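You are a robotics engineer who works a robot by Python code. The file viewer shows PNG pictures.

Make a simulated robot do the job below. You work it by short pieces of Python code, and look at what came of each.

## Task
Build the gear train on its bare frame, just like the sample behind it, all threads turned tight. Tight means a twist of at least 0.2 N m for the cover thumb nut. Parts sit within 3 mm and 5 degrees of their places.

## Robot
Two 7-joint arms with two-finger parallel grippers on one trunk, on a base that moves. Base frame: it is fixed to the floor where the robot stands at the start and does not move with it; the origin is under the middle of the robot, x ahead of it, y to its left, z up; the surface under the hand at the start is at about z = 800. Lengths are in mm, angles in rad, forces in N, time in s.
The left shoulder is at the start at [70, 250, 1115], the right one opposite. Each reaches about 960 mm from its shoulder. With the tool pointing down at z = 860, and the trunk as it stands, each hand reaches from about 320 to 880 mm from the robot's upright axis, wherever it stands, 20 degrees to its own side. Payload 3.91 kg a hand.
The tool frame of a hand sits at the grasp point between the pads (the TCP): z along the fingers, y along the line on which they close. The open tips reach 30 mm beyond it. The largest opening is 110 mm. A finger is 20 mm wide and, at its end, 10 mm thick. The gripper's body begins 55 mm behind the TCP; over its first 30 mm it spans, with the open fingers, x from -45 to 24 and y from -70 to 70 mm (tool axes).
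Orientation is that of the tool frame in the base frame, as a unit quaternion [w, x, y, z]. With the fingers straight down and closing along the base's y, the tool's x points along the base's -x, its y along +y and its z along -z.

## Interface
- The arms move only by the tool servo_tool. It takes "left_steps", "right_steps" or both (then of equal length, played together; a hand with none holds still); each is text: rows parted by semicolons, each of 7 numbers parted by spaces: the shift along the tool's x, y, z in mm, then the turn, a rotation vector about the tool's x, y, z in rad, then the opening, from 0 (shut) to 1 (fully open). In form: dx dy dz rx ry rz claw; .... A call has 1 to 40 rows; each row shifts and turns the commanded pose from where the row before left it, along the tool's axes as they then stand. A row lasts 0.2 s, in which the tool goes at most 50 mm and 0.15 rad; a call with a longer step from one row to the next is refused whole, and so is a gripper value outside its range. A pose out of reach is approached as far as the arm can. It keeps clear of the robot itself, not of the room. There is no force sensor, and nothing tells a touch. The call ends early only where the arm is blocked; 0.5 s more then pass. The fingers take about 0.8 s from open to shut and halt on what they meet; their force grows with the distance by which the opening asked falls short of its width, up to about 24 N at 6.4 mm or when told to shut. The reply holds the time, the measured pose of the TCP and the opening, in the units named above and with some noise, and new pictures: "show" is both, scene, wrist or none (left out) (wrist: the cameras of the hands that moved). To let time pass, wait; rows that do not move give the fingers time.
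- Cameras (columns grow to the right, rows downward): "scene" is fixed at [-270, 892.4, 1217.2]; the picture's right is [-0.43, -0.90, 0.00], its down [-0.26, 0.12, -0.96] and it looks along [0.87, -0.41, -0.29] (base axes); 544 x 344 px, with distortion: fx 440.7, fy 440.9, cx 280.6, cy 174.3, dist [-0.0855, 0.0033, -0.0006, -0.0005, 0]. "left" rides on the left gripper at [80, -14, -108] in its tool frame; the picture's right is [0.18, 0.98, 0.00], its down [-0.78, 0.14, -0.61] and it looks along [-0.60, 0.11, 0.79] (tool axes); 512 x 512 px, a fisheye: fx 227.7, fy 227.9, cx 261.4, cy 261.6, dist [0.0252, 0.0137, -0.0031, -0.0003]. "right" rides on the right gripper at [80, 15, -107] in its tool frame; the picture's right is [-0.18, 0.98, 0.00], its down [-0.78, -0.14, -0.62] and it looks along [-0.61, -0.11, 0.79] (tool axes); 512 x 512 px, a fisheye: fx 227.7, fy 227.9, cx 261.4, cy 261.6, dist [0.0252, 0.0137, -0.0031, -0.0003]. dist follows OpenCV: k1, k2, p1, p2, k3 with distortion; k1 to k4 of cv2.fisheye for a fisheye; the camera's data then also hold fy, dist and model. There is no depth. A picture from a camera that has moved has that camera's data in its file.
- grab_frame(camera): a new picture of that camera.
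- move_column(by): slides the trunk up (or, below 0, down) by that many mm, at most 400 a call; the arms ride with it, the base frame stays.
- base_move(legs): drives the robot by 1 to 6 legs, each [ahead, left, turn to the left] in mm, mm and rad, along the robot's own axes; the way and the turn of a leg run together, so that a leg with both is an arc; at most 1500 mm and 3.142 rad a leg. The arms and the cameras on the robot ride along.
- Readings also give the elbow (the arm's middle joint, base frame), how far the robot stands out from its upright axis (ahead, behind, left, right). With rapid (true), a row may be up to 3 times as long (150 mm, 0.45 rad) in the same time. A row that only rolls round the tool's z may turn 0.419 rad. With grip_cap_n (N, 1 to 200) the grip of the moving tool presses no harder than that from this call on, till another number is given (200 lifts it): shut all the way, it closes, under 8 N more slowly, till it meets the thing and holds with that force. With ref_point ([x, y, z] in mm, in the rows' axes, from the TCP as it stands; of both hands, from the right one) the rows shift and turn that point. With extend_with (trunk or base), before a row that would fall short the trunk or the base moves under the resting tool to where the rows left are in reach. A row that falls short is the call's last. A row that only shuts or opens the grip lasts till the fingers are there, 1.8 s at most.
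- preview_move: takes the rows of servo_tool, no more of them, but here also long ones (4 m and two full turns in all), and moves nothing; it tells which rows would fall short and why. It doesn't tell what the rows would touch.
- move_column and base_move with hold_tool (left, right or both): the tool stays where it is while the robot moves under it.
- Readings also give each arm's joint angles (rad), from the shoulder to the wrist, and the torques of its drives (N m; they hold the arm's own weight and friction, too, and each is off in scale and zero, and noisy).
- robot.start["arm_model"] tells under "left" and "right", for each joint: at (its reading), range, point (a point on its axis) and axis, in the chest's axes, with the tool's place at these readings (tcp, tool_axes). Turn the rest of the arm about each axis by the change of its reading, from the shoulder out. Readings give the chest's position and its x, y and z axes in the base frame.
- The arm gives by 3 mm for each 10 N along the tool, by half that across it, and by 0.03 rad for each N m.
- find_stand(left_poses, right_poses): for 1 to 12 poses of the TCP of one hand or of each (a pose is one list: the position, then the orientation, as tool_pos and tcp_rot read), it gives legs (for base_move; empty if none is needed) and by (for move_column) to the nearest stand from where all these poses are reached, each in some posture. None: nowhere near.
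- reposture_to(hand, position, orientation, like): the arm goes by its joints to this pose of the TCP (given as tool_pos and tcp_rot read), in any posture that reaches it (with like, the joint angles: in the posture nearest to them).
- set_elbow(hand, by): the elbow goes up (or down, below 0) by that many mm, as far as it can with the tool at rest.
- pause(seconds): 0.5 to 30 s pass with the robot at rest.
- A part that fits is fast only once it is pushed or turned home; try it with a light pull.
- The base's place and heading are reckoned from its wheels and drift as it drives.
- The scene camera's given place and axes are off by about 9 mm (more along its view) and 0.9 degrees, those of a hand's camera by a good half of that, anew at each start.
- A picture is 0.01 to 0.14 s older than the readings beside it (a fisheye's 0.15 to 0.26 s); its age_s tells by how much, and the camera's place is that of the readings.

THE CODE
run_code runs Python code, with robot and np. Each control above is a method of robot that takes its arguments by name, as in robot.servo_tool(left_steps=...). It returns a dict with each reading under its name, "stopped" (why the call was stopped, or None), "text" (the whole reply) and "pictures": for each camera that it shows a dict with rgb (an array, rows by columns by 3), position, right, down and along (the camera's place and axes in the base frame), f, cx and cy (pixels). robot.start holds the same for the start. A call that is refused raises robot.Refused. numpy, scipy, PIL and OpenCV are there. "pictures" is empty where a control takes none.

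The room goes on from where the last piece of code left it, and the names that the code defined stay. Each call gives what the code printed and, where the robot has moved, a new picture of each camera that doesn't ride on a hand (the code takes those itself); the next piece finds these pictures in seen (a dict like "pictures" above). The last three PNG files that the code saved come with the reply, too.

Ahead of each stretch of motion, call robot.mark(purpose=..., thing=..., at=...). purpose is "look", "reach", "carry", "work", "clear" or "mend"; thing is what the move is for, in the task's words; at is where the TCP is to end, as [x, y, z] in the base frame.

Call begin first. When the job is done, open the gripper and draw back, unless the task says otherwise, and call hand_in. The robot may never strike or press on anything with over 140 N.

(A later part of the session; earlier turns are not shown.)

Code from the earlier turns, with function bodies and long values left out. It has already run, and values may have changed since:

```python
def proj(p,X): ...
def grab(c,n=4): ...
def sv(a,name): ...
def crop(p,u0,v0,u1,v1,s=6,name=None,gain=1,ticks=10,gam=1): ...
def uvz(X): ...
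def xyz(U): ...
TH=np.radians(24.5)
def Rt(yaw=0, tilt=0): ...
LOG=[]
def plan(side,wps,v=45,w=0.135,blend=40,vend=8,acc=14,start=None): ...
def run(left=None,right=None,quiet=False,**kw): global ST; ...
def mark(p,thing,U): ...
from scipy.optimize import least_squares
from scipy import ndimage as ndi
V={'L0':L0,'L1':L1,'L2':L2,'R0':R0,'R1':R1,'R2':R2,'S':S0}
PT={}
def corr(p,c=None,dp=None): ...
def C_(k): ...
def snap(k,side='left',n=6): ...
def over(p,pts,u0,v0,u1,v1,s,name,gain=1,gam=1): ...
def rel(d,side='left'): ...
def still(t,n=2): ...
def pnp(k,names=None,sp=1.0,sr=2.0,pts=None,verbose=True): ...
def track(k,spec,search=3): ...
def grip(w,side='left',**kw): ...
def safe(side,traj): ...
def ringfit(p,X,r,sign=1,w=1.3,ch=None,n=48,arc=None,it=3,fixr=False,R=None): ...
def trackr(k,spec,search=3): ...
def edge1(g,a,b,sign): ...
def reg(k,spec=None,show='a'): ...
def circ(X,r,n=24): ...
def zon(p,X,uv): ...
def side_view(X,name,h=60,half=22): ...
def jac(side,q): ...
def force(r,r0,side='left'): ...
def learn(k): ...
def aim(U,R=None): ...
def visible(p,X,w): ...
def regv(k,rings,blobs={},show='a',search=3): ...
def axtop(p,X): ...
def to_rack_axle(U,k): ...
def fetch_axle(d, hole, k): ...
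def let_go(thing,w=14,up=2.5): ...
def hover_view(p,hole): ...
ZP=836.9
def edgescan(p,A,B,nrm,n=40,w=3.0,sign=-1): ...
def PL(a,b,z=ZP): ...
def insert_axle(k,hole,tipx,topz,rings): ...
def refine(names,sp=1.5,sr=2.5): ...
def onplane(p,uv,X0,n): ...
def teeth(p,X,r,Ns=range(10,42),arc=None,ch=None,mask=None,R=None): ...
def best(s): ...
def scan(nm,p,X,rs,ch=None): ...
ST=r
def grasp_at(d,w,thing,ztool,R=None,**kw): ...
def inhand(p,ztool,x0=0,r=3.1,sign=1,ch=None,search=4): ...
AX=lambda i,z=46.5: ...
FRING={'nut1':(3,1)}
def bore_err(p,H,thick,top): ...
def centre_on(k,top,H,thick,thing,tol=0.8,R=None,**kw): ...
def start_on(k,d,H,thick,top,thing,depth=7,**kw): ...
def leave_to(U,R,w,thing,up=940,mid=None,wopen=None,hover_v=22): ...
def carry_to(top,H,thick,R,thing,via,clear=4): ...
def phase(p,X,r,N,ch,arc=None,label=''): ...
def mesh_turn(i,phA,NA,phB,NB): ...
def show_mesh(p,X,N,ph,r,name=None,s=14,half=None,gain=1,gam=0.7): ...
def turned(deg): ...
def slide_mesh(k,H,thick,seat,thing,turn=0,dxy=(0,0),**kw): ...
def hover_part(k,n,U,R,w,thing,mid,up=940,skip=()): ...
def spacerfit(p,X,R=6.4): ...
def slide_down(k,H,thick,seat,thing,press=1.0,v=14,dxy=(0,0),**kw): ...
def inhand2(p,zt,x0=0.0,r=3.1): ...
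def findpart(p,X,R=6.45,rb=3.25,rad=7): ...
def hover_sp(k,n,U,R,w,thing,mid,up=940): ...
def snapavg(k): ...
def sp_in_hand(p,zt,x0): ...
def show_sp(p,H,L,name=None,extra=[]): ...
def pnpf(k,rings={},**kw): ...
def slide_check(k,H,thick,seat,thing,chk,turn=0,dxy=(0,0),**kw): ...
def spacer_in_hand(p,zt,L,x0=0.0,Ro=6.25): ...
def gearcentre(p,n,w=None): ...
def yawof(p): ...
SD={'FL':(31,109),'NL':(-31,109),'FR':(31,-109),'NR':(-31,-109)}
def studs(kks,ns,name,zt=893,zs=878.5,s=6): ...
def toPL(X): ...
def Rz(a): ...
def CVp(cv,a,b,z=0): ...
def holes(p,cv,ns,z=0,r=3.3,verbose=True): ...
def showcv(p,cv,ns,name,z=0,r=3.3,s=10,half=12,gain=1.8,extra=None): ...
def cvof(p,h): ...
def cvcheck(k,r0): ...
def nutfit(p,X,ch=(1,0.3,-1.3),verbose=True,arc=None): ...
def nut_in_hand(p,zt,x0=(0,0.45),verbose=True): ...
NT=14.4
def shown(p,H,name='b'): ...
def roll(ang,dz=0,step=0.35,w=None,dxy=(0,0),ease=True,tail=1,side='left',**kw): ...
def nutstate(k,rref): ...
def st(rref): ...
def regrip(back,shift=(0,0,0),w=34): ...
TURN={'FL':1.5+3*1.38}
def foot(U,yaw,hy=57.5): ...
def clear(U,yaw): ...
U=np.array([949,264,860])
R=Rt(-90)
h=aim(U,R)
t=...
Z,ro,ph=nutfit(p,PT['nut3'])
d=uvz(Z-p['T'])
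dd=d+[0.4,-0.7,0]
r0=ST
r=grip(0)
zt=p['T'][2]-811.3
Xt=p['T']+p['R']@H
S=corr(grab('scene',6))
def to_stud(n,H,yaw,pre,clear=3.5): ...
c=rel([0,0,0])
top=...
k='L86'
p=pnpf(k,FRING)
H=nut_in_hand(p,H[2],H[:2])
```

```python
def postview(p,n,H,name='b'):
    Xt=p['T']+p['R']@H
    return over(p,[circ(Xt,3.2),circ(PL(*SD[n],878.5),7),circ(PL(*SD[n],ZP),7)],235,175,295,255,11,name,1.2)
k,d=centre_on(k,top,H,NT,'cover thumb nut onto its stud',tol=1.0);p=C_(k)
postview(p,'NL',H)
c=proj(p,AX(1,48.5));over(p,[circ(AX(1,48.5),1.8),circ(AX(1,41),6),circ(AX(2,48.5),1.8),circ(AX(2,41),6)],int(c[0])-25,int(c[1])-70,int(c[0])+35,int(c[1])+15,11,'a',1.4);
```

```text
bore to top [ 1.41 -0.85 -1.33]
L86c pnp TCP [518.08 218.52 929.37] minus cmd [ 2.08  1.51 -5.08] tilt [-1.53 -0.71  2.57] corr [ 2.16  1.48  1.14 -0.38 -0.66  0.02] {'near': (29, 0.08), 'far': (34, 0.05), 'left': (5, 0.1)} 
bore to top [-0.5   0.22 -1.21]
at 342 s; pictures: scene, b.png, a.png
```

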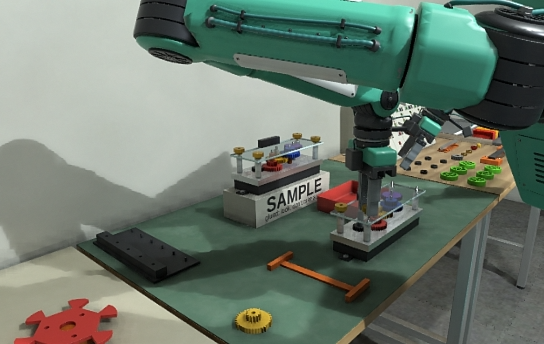

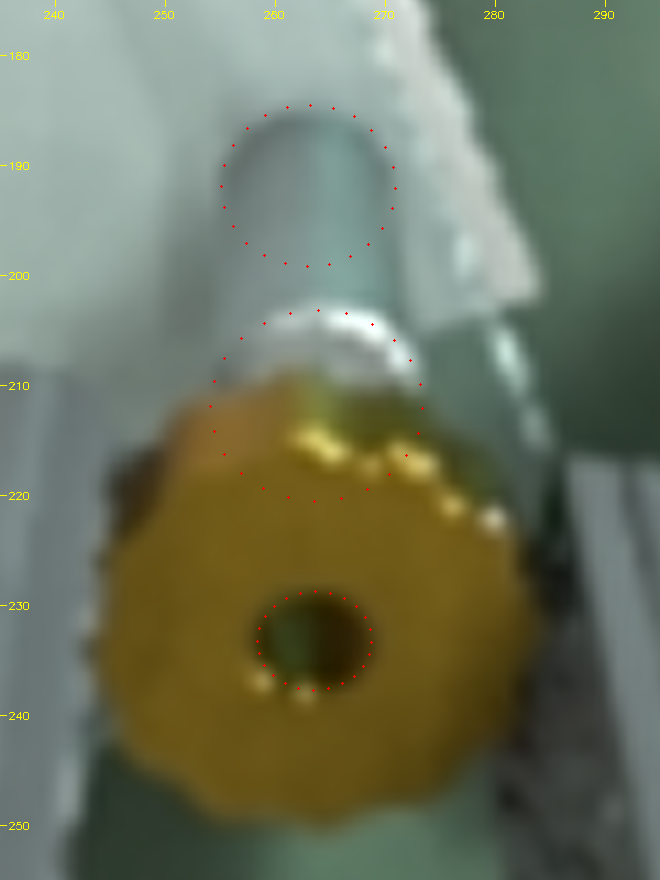

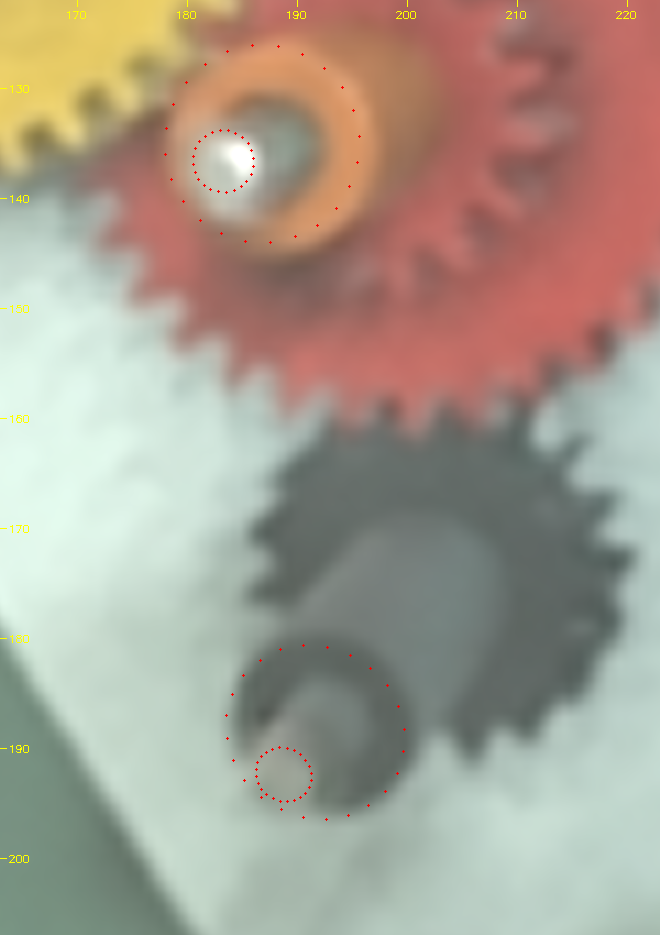

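```python
def onto_thread(k,d,H,top,depth=8.4):
    r0=ST;mark('work','cover thumb nut onto its stud',rel([d[0],d[1],d[2]-depth]))
    r=run(left=still(plan('left',[(rel([d[0],d[1],min(0,d[2]+0.8)]),None,None,3),(rel([d[0],d[1],d[2]-depth]),None,None,3)],vend=2,blend=0.4)),quiet=True)
    p=pnpf(k+'s',FRING);e_=bore_err(p,H,NT,top);F=force(r,r0);h=nut_in_hand(p,H[2],H[:2]);print('force',F,'bore to top',e_)
    return k+'s',e_,F,h,r0
k,e_,F,h2,r0=onto_thread(k,d*[0.6,0.6,1],H,top)
ok=e_[2]>5.8 and F[2]>-10 and np.hypot(*(h2-H)[:2])<0.8
if ok:
    mark('work','cover thumb nut: screw tight',rel([0,0,-1.2]))
    a=ST['left_joint angles'][6]+2.87;r=roll(a,1.25,step=0.4,tail=2);TURN['NL']=a;st(r0);p=nutstate('L87',r0)
    sv(np.hstack([crop(V[x],230,190,300,265,8,None,1.3) for x in (k,'L87')]),'b')
```

```text
L86cs pnp TCP [517.11 217.83 920.81] minus cmd [ 1.41  0.68 -4.03] tilt [2.98 1.07 3.05] corr [ 1.13  1.03  0.13 -0.07 -0.27 -1.09] {'near': (28, 0.08), 'far': (33, 0.06), 'left': (5, 0.05)} 
bore in hand [-0.64  0.74 20.76] r 3.15 rms 0.21
force [ 2.29 -2.97 -4.69] bore to top [0.53 0.75 7.35]
at 343 s; pictures: scene
```

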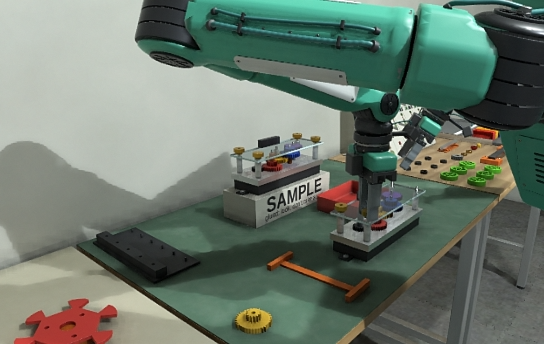

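```python
H=h2
def stroke(n,dz=1.25,dxy=(0,0),rref=None,tail=0):
    a=min(ST['left_joint angles'][6]+2.87,np.radians(330));roll(a,dz,step=0.4,tail=tail,dxy=dxy);TURN[n]=TURN.get(n,0)+a
    return st(rref)
mark('work','cover thumb nut: screw tight',rel([0,0,-3]))
stroke('NL',dxy=(0,0.7),rref=r0,tail=2);p=nutstate('L87',r0)
r=regrip(np.radians(330),(0,0,1.0));st(r0);r2=ST
stroke('NL',rref=r2)
r=regrip(np.radians(330),(0,0,0));st(r0);r2=ST
stroke('NL',rref=r2,tail=2);p=nutstate('L88',r0);print(TURN)
sv(np.hstack([crop(V[x],230,190,300,265,7,None,1.3) for x in (k,'L87','L88')]),'b')
```

```text
t 346.8 z 920.4 cmd 923.6 q7 -2.84 tau7 0.04 F [ 0.48 -2.83 -3.09] grip 24.8 None
L87 t 346.8 TCP [517.12 217.59 919.87] read z 920.4 cmd z 923.6 yaw 86.6 lag 0.86 q7 -2.84 tau7 0.04 F [ 0.48 -2.83 -3.09] grip 24.8 bore [-0.89  0.6 ]
t 351.5 z 920.0 cmd 924.6 q7 2.88 tau7 0.02 F [ 1.67 -0.96  1.03] grip 24.8 None
t 355.1 z 918.7 cmd 923.3 q7 -2.83 tau7 -0.01 F [-0.29 -1.95 -3.09] grip 24.8 None
t 359.7 z 918.5 cmd 923.3 q7 2.89 tau7 0.05 F [ 2.36 -1.01  1.53] grip 24.9 None
t 363.4 z 917.3 cmd 922.1 q7 -2.83 tau7 0.03 F [ 1.38 -0.39 -1.76] grip 24.9 None
L88 t 363.4 TCP [517.17 217.65 917.26] read z 917.3 cmd z 922.1 yaw 87.0 lag 0.79 q7 -2.83 tau7 0.03 F [ 3.59 -1.64 -0.12] grip 24.9 bore [-1.45  0.62]
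{'FL': 27.87999999999999, 'NL': np.float64(17.271173063162575)}
at 363 s; pictures: scene, b.png
```

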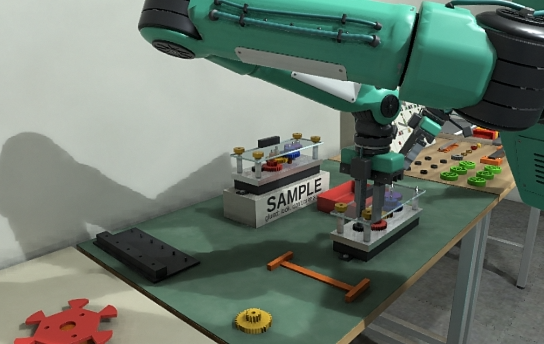

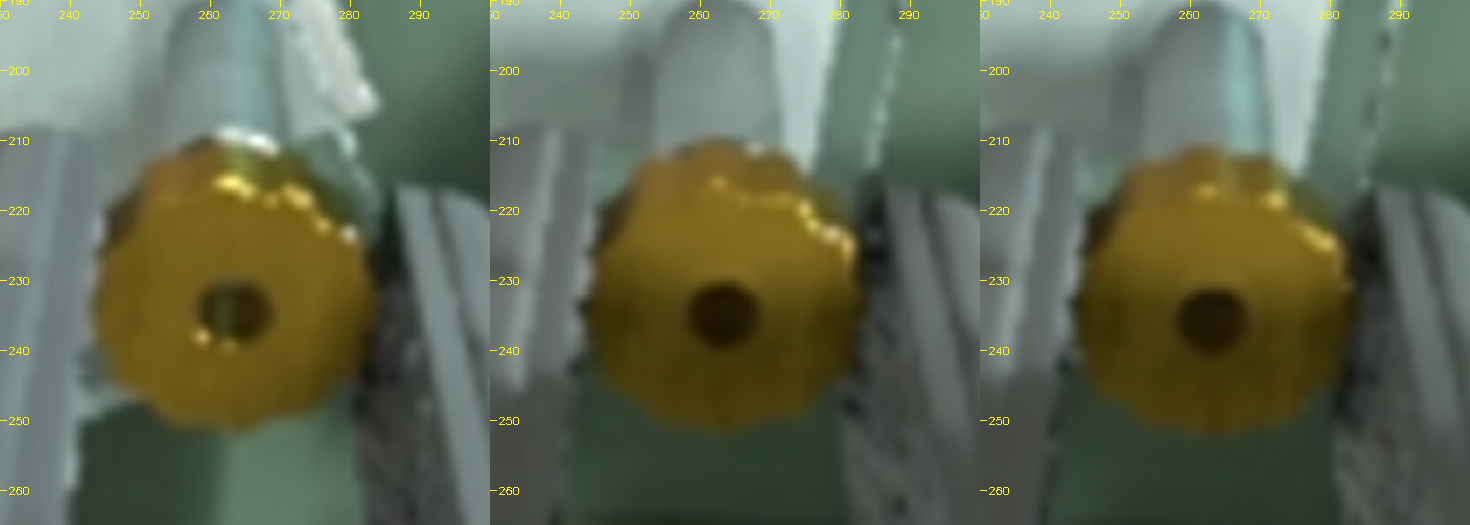

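```python
def snug(n,r2,first=2.6):
    """turn on until the wrist torque has risen; returns the readings"""
    tq=[]
    a=first;roll(a,0.22*a,step=0.38,tail=0);TURN[n]+=a;tq.append(st(r2))
    while ST['left_joint angles'][6]>-2.6 and len(tq)<14:
        if tq[-1]<-0.255: break
        if min(tq)<-0.15 and tq[-1]>min(tq)+0.06: break
        a=0.5 if tq[-1]>-0.045 else 0.28 if tq[-1]>-0.12 else 0.13
        a=min(a,ST['left_joint angles'][6]+2.88);roll(a,0.1*a,step=0.18,tail=0,ease=False);TURN[n]+=a;tq.append(st(r2))
    print(TURN);return tq
r=regrip(np.radians(330),(0,0,0.3));st(r0);r2=ST
tq=stroke('NL',rref=r2)
if tq>-0.07:
    r=regrip(np.radians(330),(0,0,0.3));st(r0);r2=ST
    tq=snug('NL',r2)
snap('L89');sv(np.hstack([crop(V[x],230,190,300,265,7,None,1.3) for x in ('L88','L89')]),'b')
```

```text
t 368.0 z 917.2 cmd 922.4 q7 2.89 tau7 0.05 F [0.36 0.03 1.22] grip 24.6 None
t 371.6 z 916.4 cmd 921.1 q7 -2.83 tau7 0.01 F [ 3.88 -2.97 -3.64] grip 24.5 None
t 376.2 z 916.4 cmd 921.4 q7 2.89 tau7 0.03 F [ 2.37 -0.4   2.03] grip 24.5 None
t 378.4 z 915.8 cmd 920.9 q7 0.32 tau7 -0.08 F [ 1.74  0.37 -2.  ] grip 24.6 None
t 379.3 z 915.9 cmd 920.8 q7 0.03 tau7 -0.02 F [ 0.6   0.04 -0.92] grip 25.0 None
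t 380.2 z 915.8 cmd 920.8 q7 -0.47 tau7 -0.06 F [ 2.57  0.16 -1.88] grip 24.7 None
t 381.1 z 916.3 cmd 920.8 q7 -0.74 tau7 -0.10 F [-0.2  -0.2   0.67] grip 24.9 None
t 381.8 z 915.7 cmd 920.7 q7 -1.03 tau7 -0.05 F [ 0.99 -3.39 -3.87] grip 24.6 None
t 382.6 z 915.8 cmd 920.7 q7 -1.29 tau7 -0.10 F [-2.82  0.38 -0.54] grip 24.5 None
t 383.4 z 915.9 cmd 920.7 q7 -1.57 tau7 -0.06 F [-2.25 -0.6  -6.01] grip 24.9 None
t 384.3 z 916.7 cmd 920.6 q7 -1.85 tau7 -0.05 F [-2.39  0.88 -0.13] grip 24.5 None
t 385.0 z 916.8 cmd 920.6 q7 -2.13 tau7 -0.09 F [-2.63  0.16 -1.03] grip 25.0 None
t 385.8 z 915.8 cmd 920.6 q7 -2.40 tau7 0.00 F [-1.26  1.76 -1.69] grip 25.1 None
t 386.9 z 915.6 cmd 920.5 q7 -2.88 tau7 -0.08 F [ 0.71  0.64 -5.37] grip 24.6 None
{'FL': 27.87999999999999, 'NL': np.float64(28.847173063162586)}
L89 TCP from camera [516.59 216.26 915.9 ] minus cmd [ 0.88 -1.58 -4.64] rot [-2.91 -2.51  5.48]
at 387 s; pictures: scene, b.png
```

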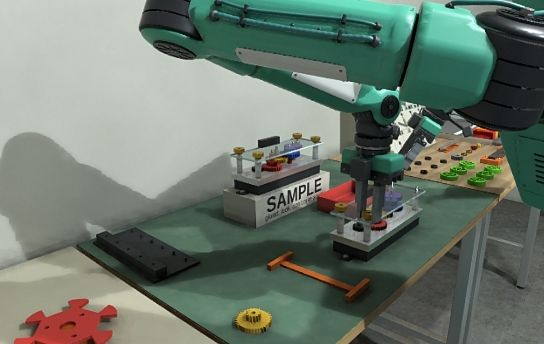

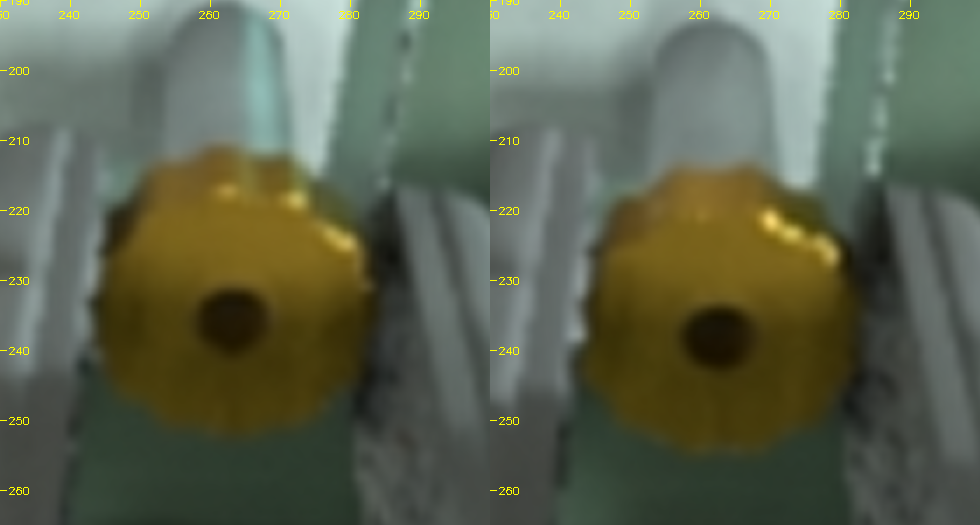

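```python
def nut_on(k,n,z0=895.0,show=None):
    """height, in-hand place and rib direction of the nut on stud n"""
    import io,contextlib
    with contextlib.redirect_stdout(io.StringIO()): p=pnpf(k,FRING)
    X=PL(*SD[n],z0);Z,rb,e1=ringfit(p,X,3.2,1,w=1.6);c=p['position'];ry=(Z-c)/np.linalg.norm(Z-c)
    t=np.dot((X-c)[:2],ry[:2])/np.dot(ry[:2],ry[:2]);Y=c+t*ry
    a=np.radians(np.arange(0,360,2.0));rr=np.arange(10.5,15,0.05);D=np.c_[np.cos(a+TH),np.sin(a+TH),0*a]
    g=p['rgb']@np.array([1,0.0,-1.0])/(p['rgb'].sum(2)+20);uv=proj(p,Y+D[:,None,:]*rr[None,:,None])
    pr=ndi.map_coordinates(g,[uv[...,1],uv[...,0]],order=3,mode='nearest');dd=-ndi.gaussian_filter1d(pr,4,axis=1,order=1,mode='nearest');ee=rr[dd.argmax(1)]
    away=D@(ry*[1,1,0])/np.linalg.norm(ry[:2]);ok=away>0.55
    A=np.c_[np.ones_like(a),np.cos(a),np.sin(a),np.cos(12*a),np.sin(12*a)]
    s=least_squares(lambda x:np.r_[(A@x-ee)[ok],0.3*x[1:3]],[12.7,0,0,0,0],loss='cauchy',f_scale=0.2).x;ph=np.degrees(np.arctan2(s[4],s[3]))/12
    rel_=(yawof(p)+90-ph)%30
    print(k,n,'top z %.1f side miss %.2f'%(Y[2],np.linalg.norm((Y-X)[:2])),'in hand',p['R'].T@(Y-p['T']),'TCP',uvz(p['T']),'rib %.1f amp %.2f; yaw %.1f; closing axis %.1f past a rib (15 is square)'%(ph,np.hypot(*s[3:]),yawof(p),rel_))
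    return p,Y,ph
for kk,n,z0 in [('L75','FL',900),('L77','FL',899),('L78','FL',899),('L79','FL',898),('L83','FL',895),('L86c','FL',895),('L86cs','NL',900),('L87','NL',899),('L88','NL',897),('L89','NL',895),('L89','FL',895)]:
    nut_on(kk,n,z0)
p=C_('L89');crop(p,130,150,320,290,6,'b',1.3);
```

```text
L75 FL top z 900.1 side miss 0.12 in hand [-0.8   0.45 20.19] TCP [578.77 217.36 920.25] rib -14.6 amp 0.27; yaw 60.0; closing axis 14.6 past a rib (15 is square)
L77 FL top z 898.4 side miss 0.09 in hand [-0.89  0.39 20.6 ] TCP [579.32 217.43 919.  ] rib -7.8 amp 0.36; yaw 97.3; closing axis 15.1 past a rib (15 is square)
L78 FL top z 899.8 side miss 0.01 in hand [-0.77  0.27 19.31] TCP [578.79 217.44 919.13] rib -7.6 amp 0.36; yaw 66.9; closing axis 14.5 past a rib (15 is square)
L79 FL top z 897.6 side miss 0.14 in hand [-0.89  0.44 20.35] TCP [579.22 217.43 917.91] rib -8.8 amp 0.36; yaw 96.7; closing axis 15.5 past a rib (15 is square)
L83 FL top z 892.9 side miss 0.09 in hand [ 0.7   0.59 21.94] TCP [578.63 219.12 914.82] rib -12.8 amp 0.07; yaw 143.5; closing axis 6.3 past a rib (15 is square)
L86c FL top z 896.5 side miss 0.28 in hand [-34.09 -50.25  32.61] TCP [518.08 218.52 929.37] rib -11.1 amp 0.33; yaw 55.9; closing axis 7.1 past a rib (15 is square)
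L86cs NL top z 900.2 side miss 0.13 in hand [-0.57  0.72 20.64] TCP [517.11 217.83 920.81] rib 9.2 amp 0.27; yaw 56.0; closing axis 16.7 past a rib (15 is square)
L87 NL top z 899.0 side miss 0.24 in hand [-0.93  0.61 20.83] TCP [517.12 217.59 919.87] rib 11.7 amp 0.31; yaw 86.6; closing axis 15.0 past a rib (15 is square)
L88 NL top z 897.4 side miss 0.12 in hand [-0.92  0.5  19.88] TCP [517.17 217.65 917.26] rib 10.7 amp 0.29; yaw 87.0; closing axis 16.3 past a rib (15 is square)
L89 NL top z 896.2 side miss 0.44 in hand [-2.42  0.45 19.33] TCP [516.62 216.18 915.55] rib -8.8 amp 0.34; yaw 84.7; closing axis 3.5 past a rib (15 is square)
L89 FL top z 896.3 side miss 0.50 in hand [ -8.04 -61.33  19.25] TCP [516.62 216.17 915.56] rib -10.4 amp 0.38; yaw 84.7; closing axis 5.1 past a rib (15 is square)
at 387 s; pictures: b.png
```

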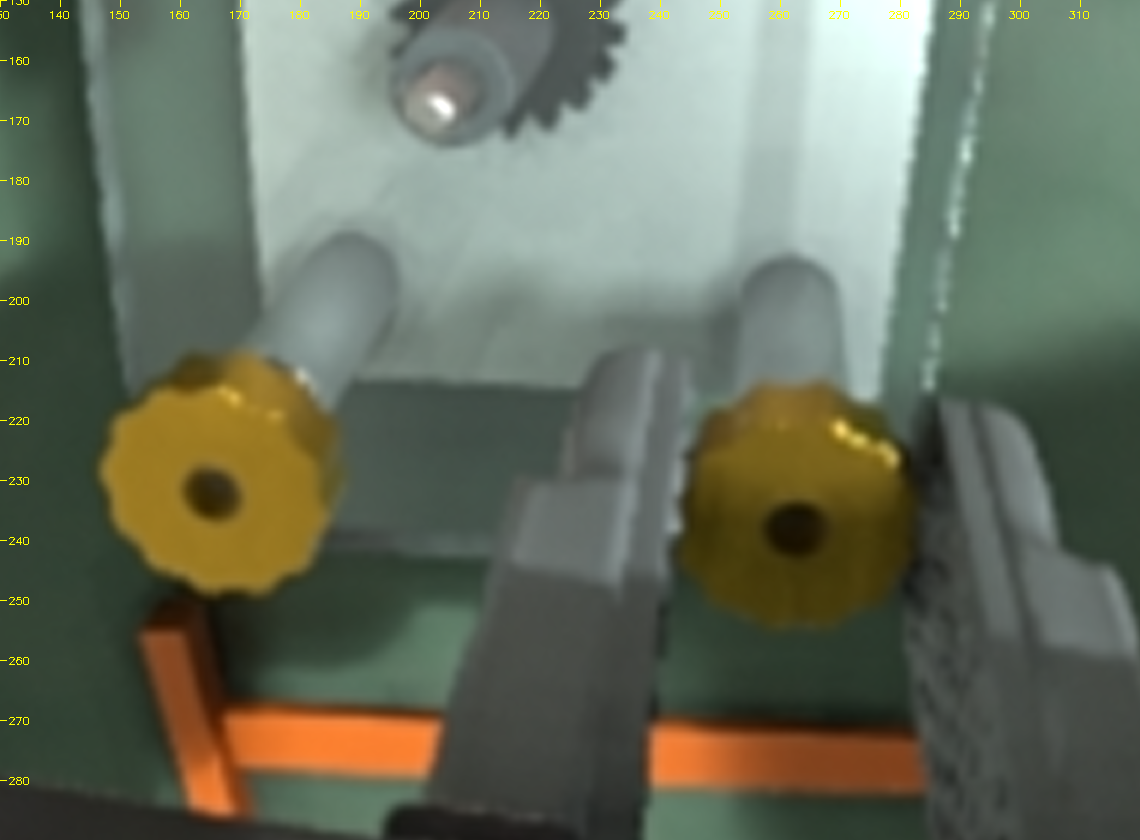

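```python
mark('work','cover thumb nut: check that it is tight',rel([0,0.8,0]))
r=regrip(np.radians(71.5),(0,0.8,0.0));st(r0);r2=ST
p,Y,ph=nut_on('L90','NL',896)
for i in range(5):
    r=roll(0.08,0,step=0.04,tail=1,ease=False);tq=st(r2)
    if tq<-0.24: break
p,Y,ph=nut_on('L91','NL',896)
```

```text
t 389.3 z 915.8 cmd 920.5 q7 -1.64 tau7 -0.01 F [-1.38  1.1  -0.95] grip 24.8 None
L90 NL top z 895.4 side miss 1.39 in hand [-3.31  0.67 20.16] TCP [519.69 216.57 915.63] rib -8.8 amp 0.41; yaw 154.8; closing axis 13.6 past a rib (15 is square)
t 390.0 z 915.8 cmd 920.5 q7 -1.72 tau7 -0.05 F [1.67 1.19 2.21] grip 24.7 None
t 390.7 z 915.8 cmd 920.5 q7 -1.80 tau7 -0.12 F [ 1.84 -0.48  1.92] grip 24.7 None
t 391.4 z 916.0 cmd 920.5 q7 -1.88 tau7 -0.17 F [ 1.18 -1.3   1.39] grip 24.7 None
t 392.2 z 916.2 cmd 920.5 q7 -1.96 tau7 -0.09 F [2.85 1.26 1.76] grip 24.8 None
t 392.9 z 916.0 cmd 920.5 q7 -2.04 tau7 -0.06 F [ 3.03  1.32 -1.62] grip 24.7 None
L91 NL top z 895.4 side miss 1.82 in hand [-3.01  0.7  20.89] TCP [518.05 214.99 916.31] rib -10.3 amp 0.35; yaw 132.2; closing axis 22.5 past a rib (15 is square)
at 393 s; pictures: scene
```

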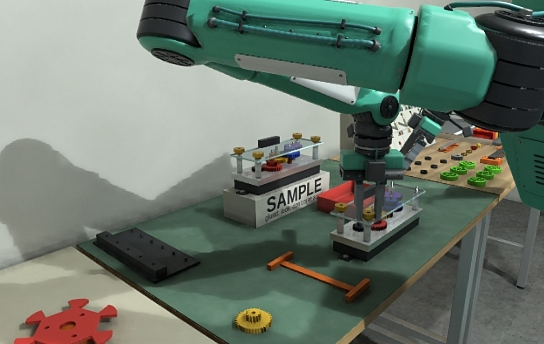

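```python
sv(np.vstack([np.hstack([crop(V[x],225,195,305,265,6,None,1.2) for x in row]) for row in (('L81','L82','L83'),('L89','L90','L91'))]),'a')
ts=[]
for i in range(3):
    r=robot.pause(seconds=0.5);ts.append(r['left_joint torques'][6]);print(r['t'],r['left_joint torques'],r['left_grip_width'],r['left_joint angles'][6])
fr=[x[0]['left_joint torques'][6] for x in LOG if 100<x[0]['t']<273];print(np.mean(fr),np.std(fr),len(fr))
fr=[x[0]['right_joint torques'][6] for x in LOG if 200<x[0]['t']];print(np.mean(fr),np.std(fr),len(fr))
```

```text
393.4 [15.62, -1.82, 5.91, 0.82, -0.12, -0.6, -0.02] 24.7 -2.04
393.9 [16.19, -2.1, 6.03, 0.8, -0.11, -0.77, -0.06] 24.7 -2.042
394.4 [15.97, -2.52, 5.77, 0.74, -0.33, -0.86, 0.21] 24.7 -2.042
0.054905660377358494 0.03186780723192998 106
-0.1207142857142857 0.04343949580644747 112
at 394 s; pictures: scene, a.png
```

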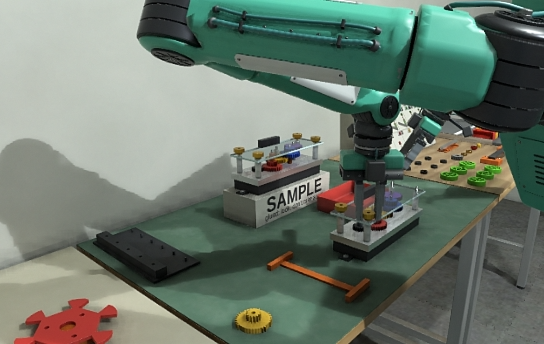

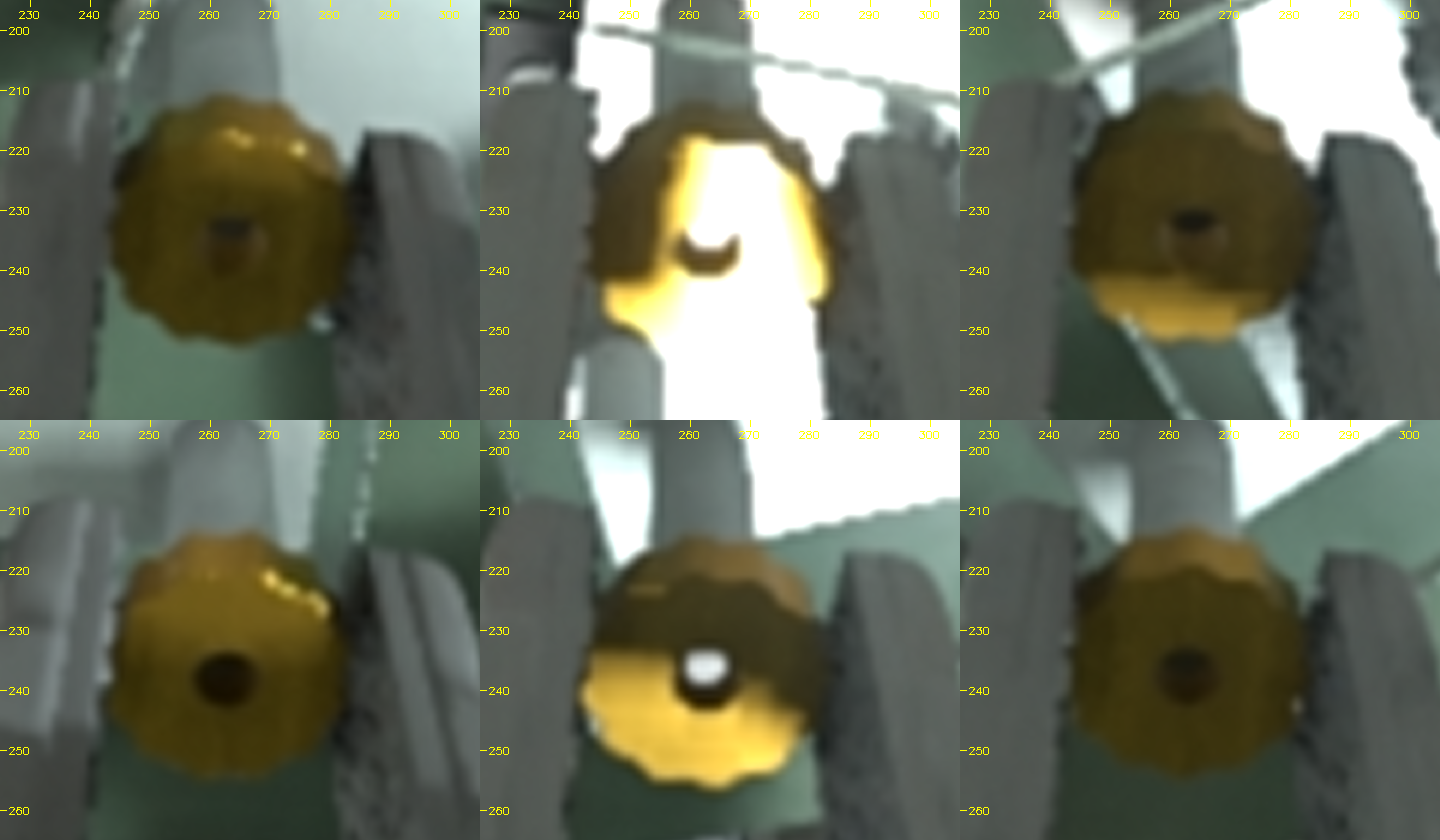

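```python
a=np.array([x[0]['left_joint torques'][6] for x in LOG if 20<x[0]['t']<273]);b=np.array([x[0]['right_joint torques'][6] for x in LOG if 200<x[0]['t']]);print(a.min(),a.max(),b.min(),b.max())
mark('work','cover thumb nut: check that it is tight',rel([-2.3,1.3,0]))
r=regrip(np.radians(23.5),(-2.3,1.3,0.0),w=32);st(r0);r2=ST
p,Y,ph=nut_on('L92','NL',896)
for i in range(3):
    r=roll(0.10,0,step=0.10,tail=1,ease=False);tq=st(r2)
    p,Y,ph=nut_on('L93%d'%i,'NL',896)
    if tq<-0.24: break
```

```text
-0.01 0.12 -0.22 -0.01
t 396.3 z 914.8 cmd 920.5 q7 -1.63 tau7 0.02 F [1.15 4.25 0.74] grip 24.9 None
L92 NL top z 896.0 side miss 0.22 in hand [-0.35  0.67 19.46] TCP [517.47 218.93 915.49] rib -9.1 amp 0.33; yaw 155.2; closing axis 14.3 past a rib (15 is square)
t 397.0 z 916.4 cmd 920.5 q7 -1.73 tau7 -0.04 F [ 0.15 -1.63  0.27] grip 24.8 None
L930 NL top z 896.0 side miss 1.47 in hand [-0.07  0.69 19.82] TCP [516.87 217.86 915.85] rib -9.7 amp 0.43; yaw 150.2; closing axis 10.0 past a rib (15 is square)
t 397.8 z 916.4 cmd 920.5 q7 -1.82 tau7 -0.04 F [-2.78 -1.13 -1.52] grip 24.7 None
L931 NL top z 896.6 side miss 0.12 in hand [ 0.22  0.33 19.26] TCP [516.75 218.96 915.87] rib -8.3 amp 0.38; yaw 144.5; closing axis 2.8 past a rib (15 is square)
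t 398.3 z 916.5 cmd 920.5 q7 -1.92 tau7 -0.11 F [-1.88 -4.87 -0.35] grip 24.8 None
L932 NL top z 896.5 side miss 0.53 in hand [ 8.73 11.37  7.11] TCP [517.54 234.52 901.06] rib -5.0 amp 0.14; yaw 141.7; closing axis 26.7 past a rib (15 is square)
at 398 s; pictures: scene
```

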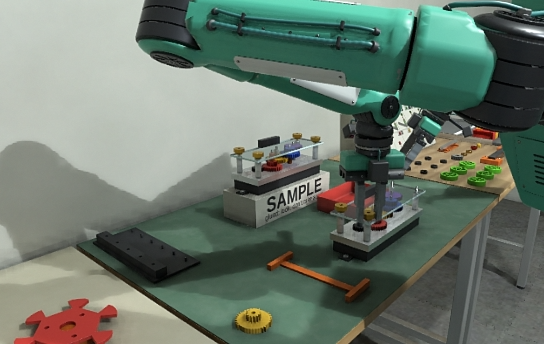

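```python
out=[]
for i in range(6):
    t0=ST['t'];r=roll(0.03,0,step=0.015,tail=0,ease=False);out.append(r['left_joint torques'][6])
    print('dt %.1f'%(r['t']-t0),r['left_joint angles'][6],r['left_joint torques'][4:],r['left_grip_width'],force(r,r2))
print(0.055-np.mean(out))
```

```text
dt 0.6 -1.953 [-0.11, 0.12, -0.07] 24.8 [-2.2  -4.97 -0.58]
dt 0.7 -1.983 [-0.31, 0.21, -0.05] 24.8 [-1.   -6.16  0.44]
dt 0.6 -2.011 [-0.57, 0.33, -0.1] 24.7 [ 0.04 -7.43 -5.14]
dt 0.8 -2.046 [-0.35, 0.38, -0.03] 24.7 [-0.54 -7.29 -3.48]
dt 0.6 -2.07 [-0.1, -0.04, -0.09] 24.7 [-2.12 -4.36 -2.98]
dt 0.6 -2.098 [0.01, 0.0, -0.08] 24.7 [-2.44 -4.51 -3.53]
0.125
at 402 s; pictures: scene
```

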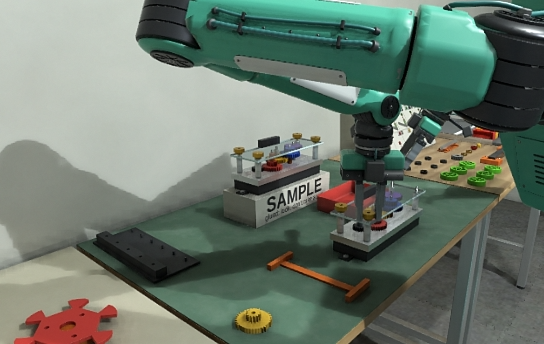

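```python
for x in LOG:
    t=x[0]['text']
    if 'cap' in t.lower(): print(x[0]['t'],t[-300:]);break
print(ST['text'])
print([k_ for k_ in ST.keys()])
print({k_:v for k_,v in robot.start.items() if k_ not in('pictures','arm_model','text')})
import linecache
src=[]
for fn in list(linecache.cache):
    try:
        L=linecache.cache[fn][2]
        if not fn.endswith('.py') or 'site-packages' not in fn:
            src+=[(fn,l.strip()[:200]) for l in L if 'grip_cap_n' in l]
    except Exception as ex: pass
print(src[:20])
```

```text
t: 402.2
left_tool_pos: [377.6, 414.3, 915.8]
left_tcp_rot: [0.0, 0.972, -0.236, -0.001]
left_grip_width: 24.7
left_joint angles: [1.833, 0.913, -2.147, 2.445, 1.386, -1.215, -2.098]
left_joint torques: [15.53, -3.5, 6.15, 1.78, 0.01, 0.0, -0.08]
left_elbow: [332.7, 756.7, 1238.7]
right_tool_pos: [600.5, 133.3, 937.6]
right_tcp_rot: [0.231, -0.429, 0.866, 0.115]
right_grip_width: 109.9
right_joint angles: [1.133, 0.656, -1.244, 1.927, -2.023, 1.225, -2.857]
right_joint torques: [19.31, 3.62, 9.44, 3.43, -0.16, -0.25, -0.19]
right_elbow: [387.2, -276.4, 1049.8]
left joints allow a turn about the tool's z of: [0.873, -5.061]
trunk travel left (down, up): [-620.0, 320.0]
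robot x, y, heading: [15.8, 201.7, 0.005]
stands out: [651.0, 290.0, 637.0, 556.0]
chest position: [18.4, 201.3, 1183.2]
chest axes: [[1.0, 0.002, -0.0035], [-0.002, 1.0, -0.0004], [0.0035, 0.0004, 1.0]]
['stopped', 'text', 't', 'left_tool_pos', 'left_tcp_rot', 'left_grip_width', 'left_joint angles', 'left_joint torques', 'left_elbow', 'right_tool_pos', 'right_tcp_rot', 'right_grip_width', 'right_joint angles', 'right_joint torques', 'right_elbow', "left joints allow a turn about the tool's z of", 'trunk travel left (down, up)', 'robot x, y, heading', 'stands out', 'chest position', 'chest axes', 'pictures']
{'stopped': None, 't': 0.0, 'left_tool_pos': [444.4, 468.1, 1120.9], 'left_tcp_rot': [-0.001, 0.0, 1.0, 0.0], 'left_grip_width': 109.9, 'left_joint angles': [1.93, 1.384, -1.421, 1.927, 1.826, -2.012, 0.606], 'left_joint torques': [12.19, -6.47, 8.82, -1.92, -0.07, -0.15, 0.05], 'left_elbow': [156.6, 638.4, 1151.6], 'right_tool_pos': [577.1, 26.8, 1129.4], 'right_tcp_rot': [-0.001, 0.0, 1.0, -0.001], 'right_grip_width': 109.9, 'right_joint angles': [1.71, 0.168, -1.213, 1.426, -1.484, 1.965, -1.841], 'right_joint torques': [23.17, 1.79, 8.57, -0.37, -0.01, 0.18, -0.11], 'right_elbow': [462.4, -298.4, 1177.6], 'trunk travel left (down, up)': [-550.0, 390.0], 'robot x, y, heading': [1.4, -0.3, 0.001], 'stands out': [626.0, 290.0, 714.0, 374.0], 'chest position': [3.3, 1.8, 1114.3], 'chest axes': [[1.0, 0.0, -0.0036], [0.0, 1.0, -0.0018], [0.0036, 0.0018, 1.0]]}
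[('code158', "src+=[(fn,l.strip()[:200]) for l in L if 'grip_cap_n' in l]")]
at 402 s; pictures: none, as the robot has not moved
```

```python
ks=[fn for fn in linecache.cache if fn.startswith('code')];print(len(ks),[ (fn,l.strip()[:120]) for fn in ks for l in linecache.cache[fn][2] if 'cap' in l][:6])
r3=ST;p,Y,ph=nut_on('L94','NL',896)
mark('work','cover thumb nut: light pull',rel([0,0,7]))
for i,dz in enumerate((4.0,3.5)):
    r=run(left=still(plan('left',[(rel([0.15,0.4,dz]),None,None,2)],vend=2),2),quiet=True,grip_cap_n=200);st(r2)
    p,Y,ph=nut_on('L95%d'%i,'NL',896)
sv(np.hstack([crop(V[x],225,195,305,265,6,None,1.2) for x in ('L94','L950','L951')]),'a')
```

```text
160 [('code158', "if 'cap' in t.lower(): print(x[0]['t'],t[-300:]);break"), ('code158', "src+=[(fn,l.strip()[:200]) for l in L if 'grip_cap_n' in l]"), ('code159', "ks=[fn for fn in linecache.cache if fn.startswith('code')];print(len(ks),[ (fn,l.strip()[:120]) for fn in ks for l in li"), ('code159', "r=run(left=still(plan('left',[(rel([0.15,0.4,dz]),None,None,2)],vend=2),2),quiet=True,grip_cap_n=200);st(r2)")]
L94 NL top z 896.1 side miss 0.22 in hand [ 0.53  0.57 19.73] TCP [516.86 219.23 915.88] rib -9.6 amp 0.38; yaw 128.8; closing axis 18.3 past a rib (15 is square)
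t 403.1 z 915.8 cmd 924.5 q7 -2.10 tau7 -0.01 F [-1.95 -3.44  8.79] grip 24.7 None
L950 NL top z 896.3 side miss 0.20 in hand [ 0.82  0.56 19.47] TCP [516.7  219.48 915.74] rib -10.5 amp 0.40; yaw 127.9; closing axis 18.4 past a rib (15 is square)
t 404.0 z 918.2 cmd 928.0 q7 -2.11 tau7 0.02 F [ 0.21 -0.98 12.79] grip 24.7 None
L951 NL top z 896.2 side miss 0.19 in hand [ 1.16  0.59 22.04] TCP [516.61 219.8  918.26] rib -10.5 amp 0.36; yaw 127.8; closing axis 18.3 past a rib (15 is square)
at 404 s; pictures: scene, a.png
```

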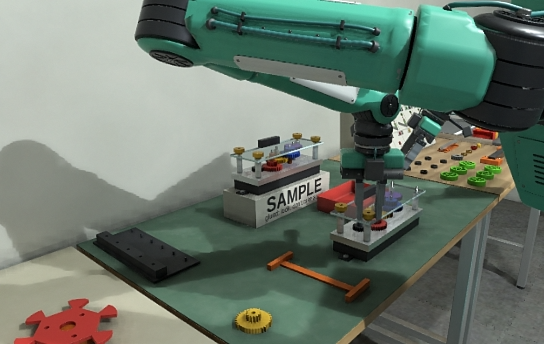

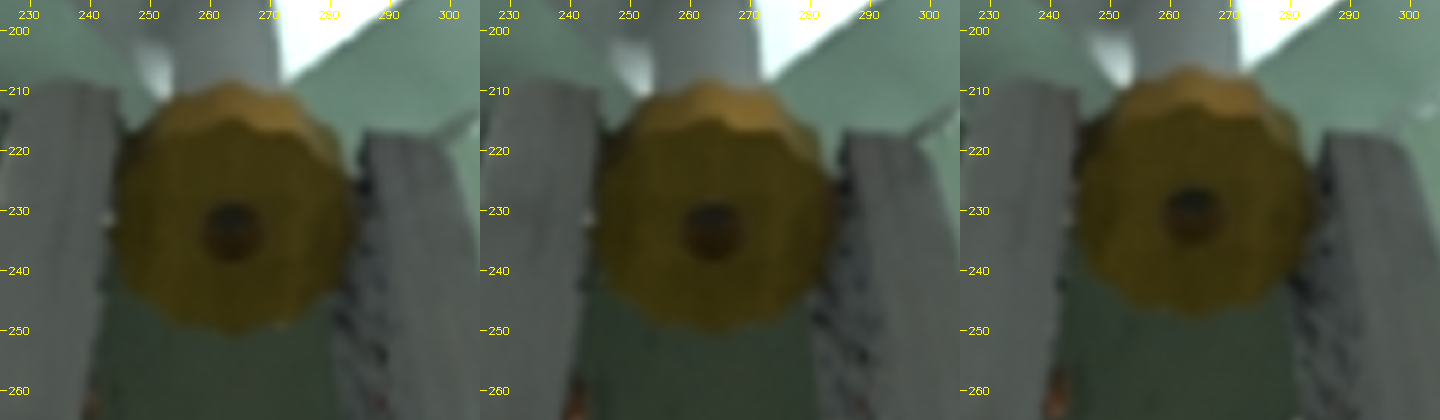

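```python
mark('clear','cover thumb nut',rel([0,0,0]))
grip(35,quiet=True)
U=np.array([954,112,872]);R=Rt(-90);h=aim(U,R);c=rel([0,0,0])
mark('reach','cover thumb nut behind the sample',U)
t=plan('left',[((c[0],c[1],955),None,None,25),((700,180,1030),Rt(-160),None),((860,135,1032),h[1],None),((h[0][0],h[0][1],1032),None,None,35),((h[0][0],h[0][1],960),None,None,25),(h[0],None,None,18)],blend=20)
print(len(t))
r=run(left=safe('left',still(t)))
PT['nut4']=xyz([956,85.5,811.3])
p=snapavg('L96');Z,ro,ph=nutfit(p,PT['nut4']);d=uvz(Z-p['T']);print(d,yawof(p))
over(p,[circ(Z,3.2),circ(Z,12.7)],0,100,460,450,2.5,'b',1.5);
over(p,[circ(Z,3.2),circ(Z,12.7)],215,190,305,280,10,'a',1.6);
```

```text
30
left t 411.4 uvz [954.77 113.59 872.  ] err [ 3.03  3.38 -2.17] rot err(mrad) [ 5.43 -5.32  8.58] grip 34.7 stopped None
   q [1.541, 0.34, -2.025, 0.642, 1.932, -1.272, -0.883] tau [32.1, 0.24, 5.36, -3.0, -0.16, -0.07, 0.11] elbow [ 659.8   323.84 1162.7 ]
L96 TCP from camera [953.36 112.59 870.89] minus cmd [ 1.61  2.38 -3.29] rot [ 5.4  -5.    6.52]
nut [957.53  85.95 811.3 ] bore r 3.18 rms 0.20 rim r 12.84 off (-0.15 0.25) rib amp 0.23 dir 7.9
[  3.47 -27.14 -60.14] -89.709991398289
at 411 s; pictures: scene, b.png, a.png
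```

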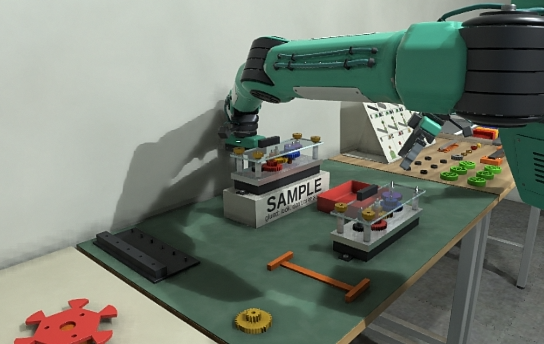

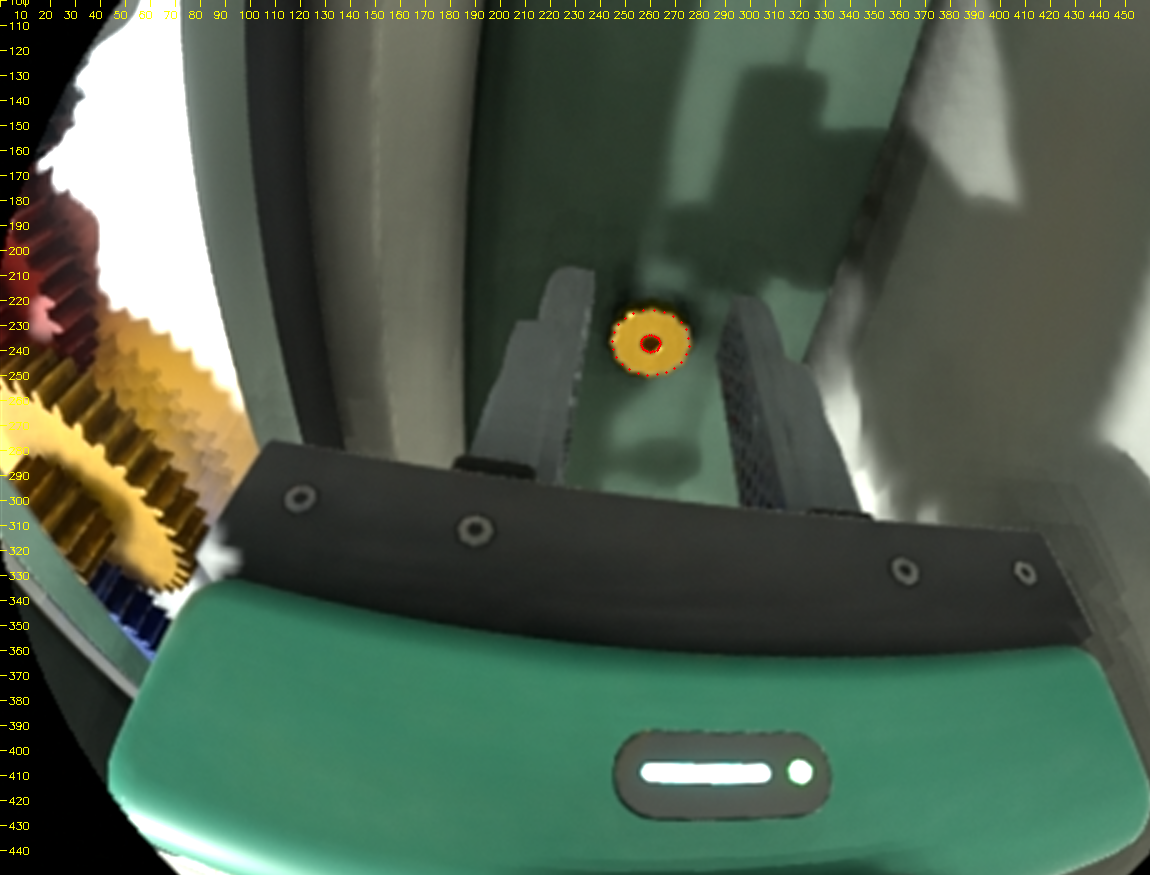

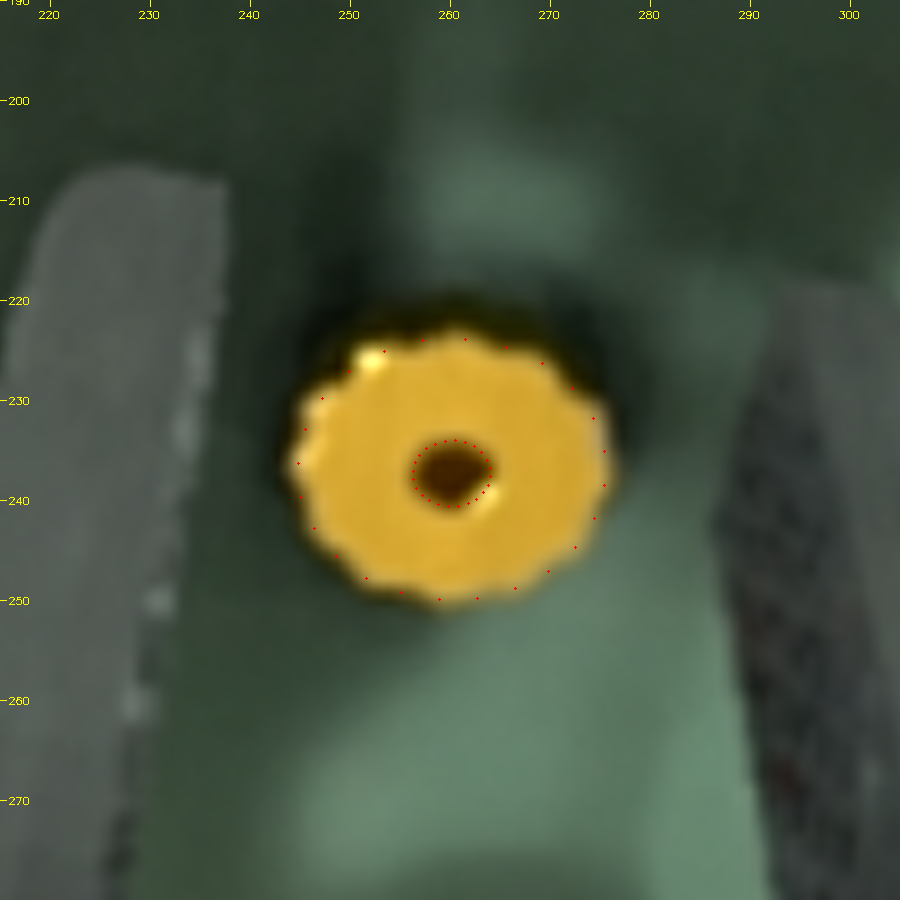

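```python
dd=d+[-0.6,-0.2,0];r0=ST
mark('reach','cover thumb nut behind the sample',rel([dd[0],dd[1],dd[2]+20]))
r=run(left=safe('left',still(plan('left',[(rel([dd[0],dd[1],dd[2]+41]),None,None,16),(rel([dd[0],dd[1],dd[2]+20]),None,None,10)],blend=6,vend=5),1)))
print(force(r,r0))
r=grip(0)
p=snapavg('L97');zt=p['T'][2]-811.3;H=nut_in_hand(p,zt)
def ribs_in_hand(p,h):
    """closing axis past a rib, in degrees, from the far rim of the held nut"""
    Y=p['T']+p['R']@h;a=np.radians(np.arange(125,236,1.5));rr=np.arange(10.8,15,0.05);D=np.c_[np.cos(a),np.sin(a),0*a]@p['R'].T
    g=p['rgb']@np.array([1,0.0,-1.0])/(p['rgb'].sum(2)+20);uv=proj(p,Y+D[:,None,:]*rr[None,:,None])
    pr=ndi.map_coordinates(g,[uv[...,1],uv[...,0]],order=3,mode='nearest');dd=-ndi.gaussian_filter1d(pr,4,axis=1,order=1,mode='nearest');ee=rr[dd.argmax(1)]
    A=np.c_[np.ones_like(a),np.cos(a),np.sin(a),np.cos(12*a),np.sin(12*a)]
    s=least_squares(lambda x:np.r_[(A@x-ee),0.3*x[1:3]],[12.7,0,0,0,0],loss='cauchy',f_scale=0.2).x
    return (np.degrees(np.arctan2(s[4],s[3]))/12)%30,np.hypot(*s[3:])
print(ribs_in_hand(p,H))
for kk in ['L72','L81','L82','L83','L85','L88','L89','L90','L91','L92']:
    pp=corr(V[kk]);print(kk,ribs_in_hand(pp,nut_in_hand(pp,20,(-1,0.5),False)))
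Xt=p['T']+p['R']@H
over(p,[circ(Xt,3.2),circ(Xt,12.7),circ(Xt-[0,0,8],12.7)],210,180,320,280,9,'b',1.5);
```

```text
left t 413.0 uvz [960.01  83.84 830.6 ] err [ 5.4   0.97 -3.43] rot err(mrad) [ 4.35 -3.64  8.58] grip 34.7 stopped None
   q [1.419, 0.168, -1.976, 0.316, 1.936, -1.293, -1.011] tau [33.1, 0.42, 2.55, -3.09, -0.2, -0.1, 0.1] elbow [ 643.01  258.3  1118.6 ]
[ 0.27  1.11 -0.07]
left t 413.7 uvz [960.11  83.35 831.  ] err [ 5.5   0.48 -3.03] rot err(mrad) [ 7.11 -4.24  8.58] grip 24.4 stopped None
   q [1.417, 0.162, -1.974, 0.304, 1.937, -1.299, -1.016] tau [32.31, -0.29, 2.99, -3.32, -0.1, -0.2, 0.07] elbow [ 639.13  257.99 1117.4 ]
L97 TCP from camera [959.65  83.08 831.06] minus cmd [ 5.04  0.21 -2.96] rot [ 4.52 -5.58  9.07]
bore in hand [ 0.75  0.4  19.73] r 3.37 rms 0.12
(np.float64(21.57487591761832), np.float64(0.29498350770103293))
L72 (np.float64(16.15246112174576), np.float64(0.37367003896961287))
L81 (np.float64(14.553489130879731), np.float64(0.33894602077363023))
L82 (np.float64(12.124738849329182), np.float64(0.20712610410658627))
L83 (np.float64(3.3607085507215904), np.float64(0.38390761675122487))
L85 (np.float64(15.595526379497384), np.float64(0.34498341305637964))
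L88 (np.float64(16.73326722362217), np.float64(0.2175492641628106))
L89 (np.float64(3.087192609184972), np.float64(0.32938787621989546))
L90 (np.float64(13.25624245506932), np.float64(0.38605869356791034))
L91 (np.float64(22.603004091982125), np.float64(0.3547030655764966))
L92 (np.float64(14.154524689151721), np.float64(0.31280349903166355))
at 414 s; pictures: scene, b.png
```

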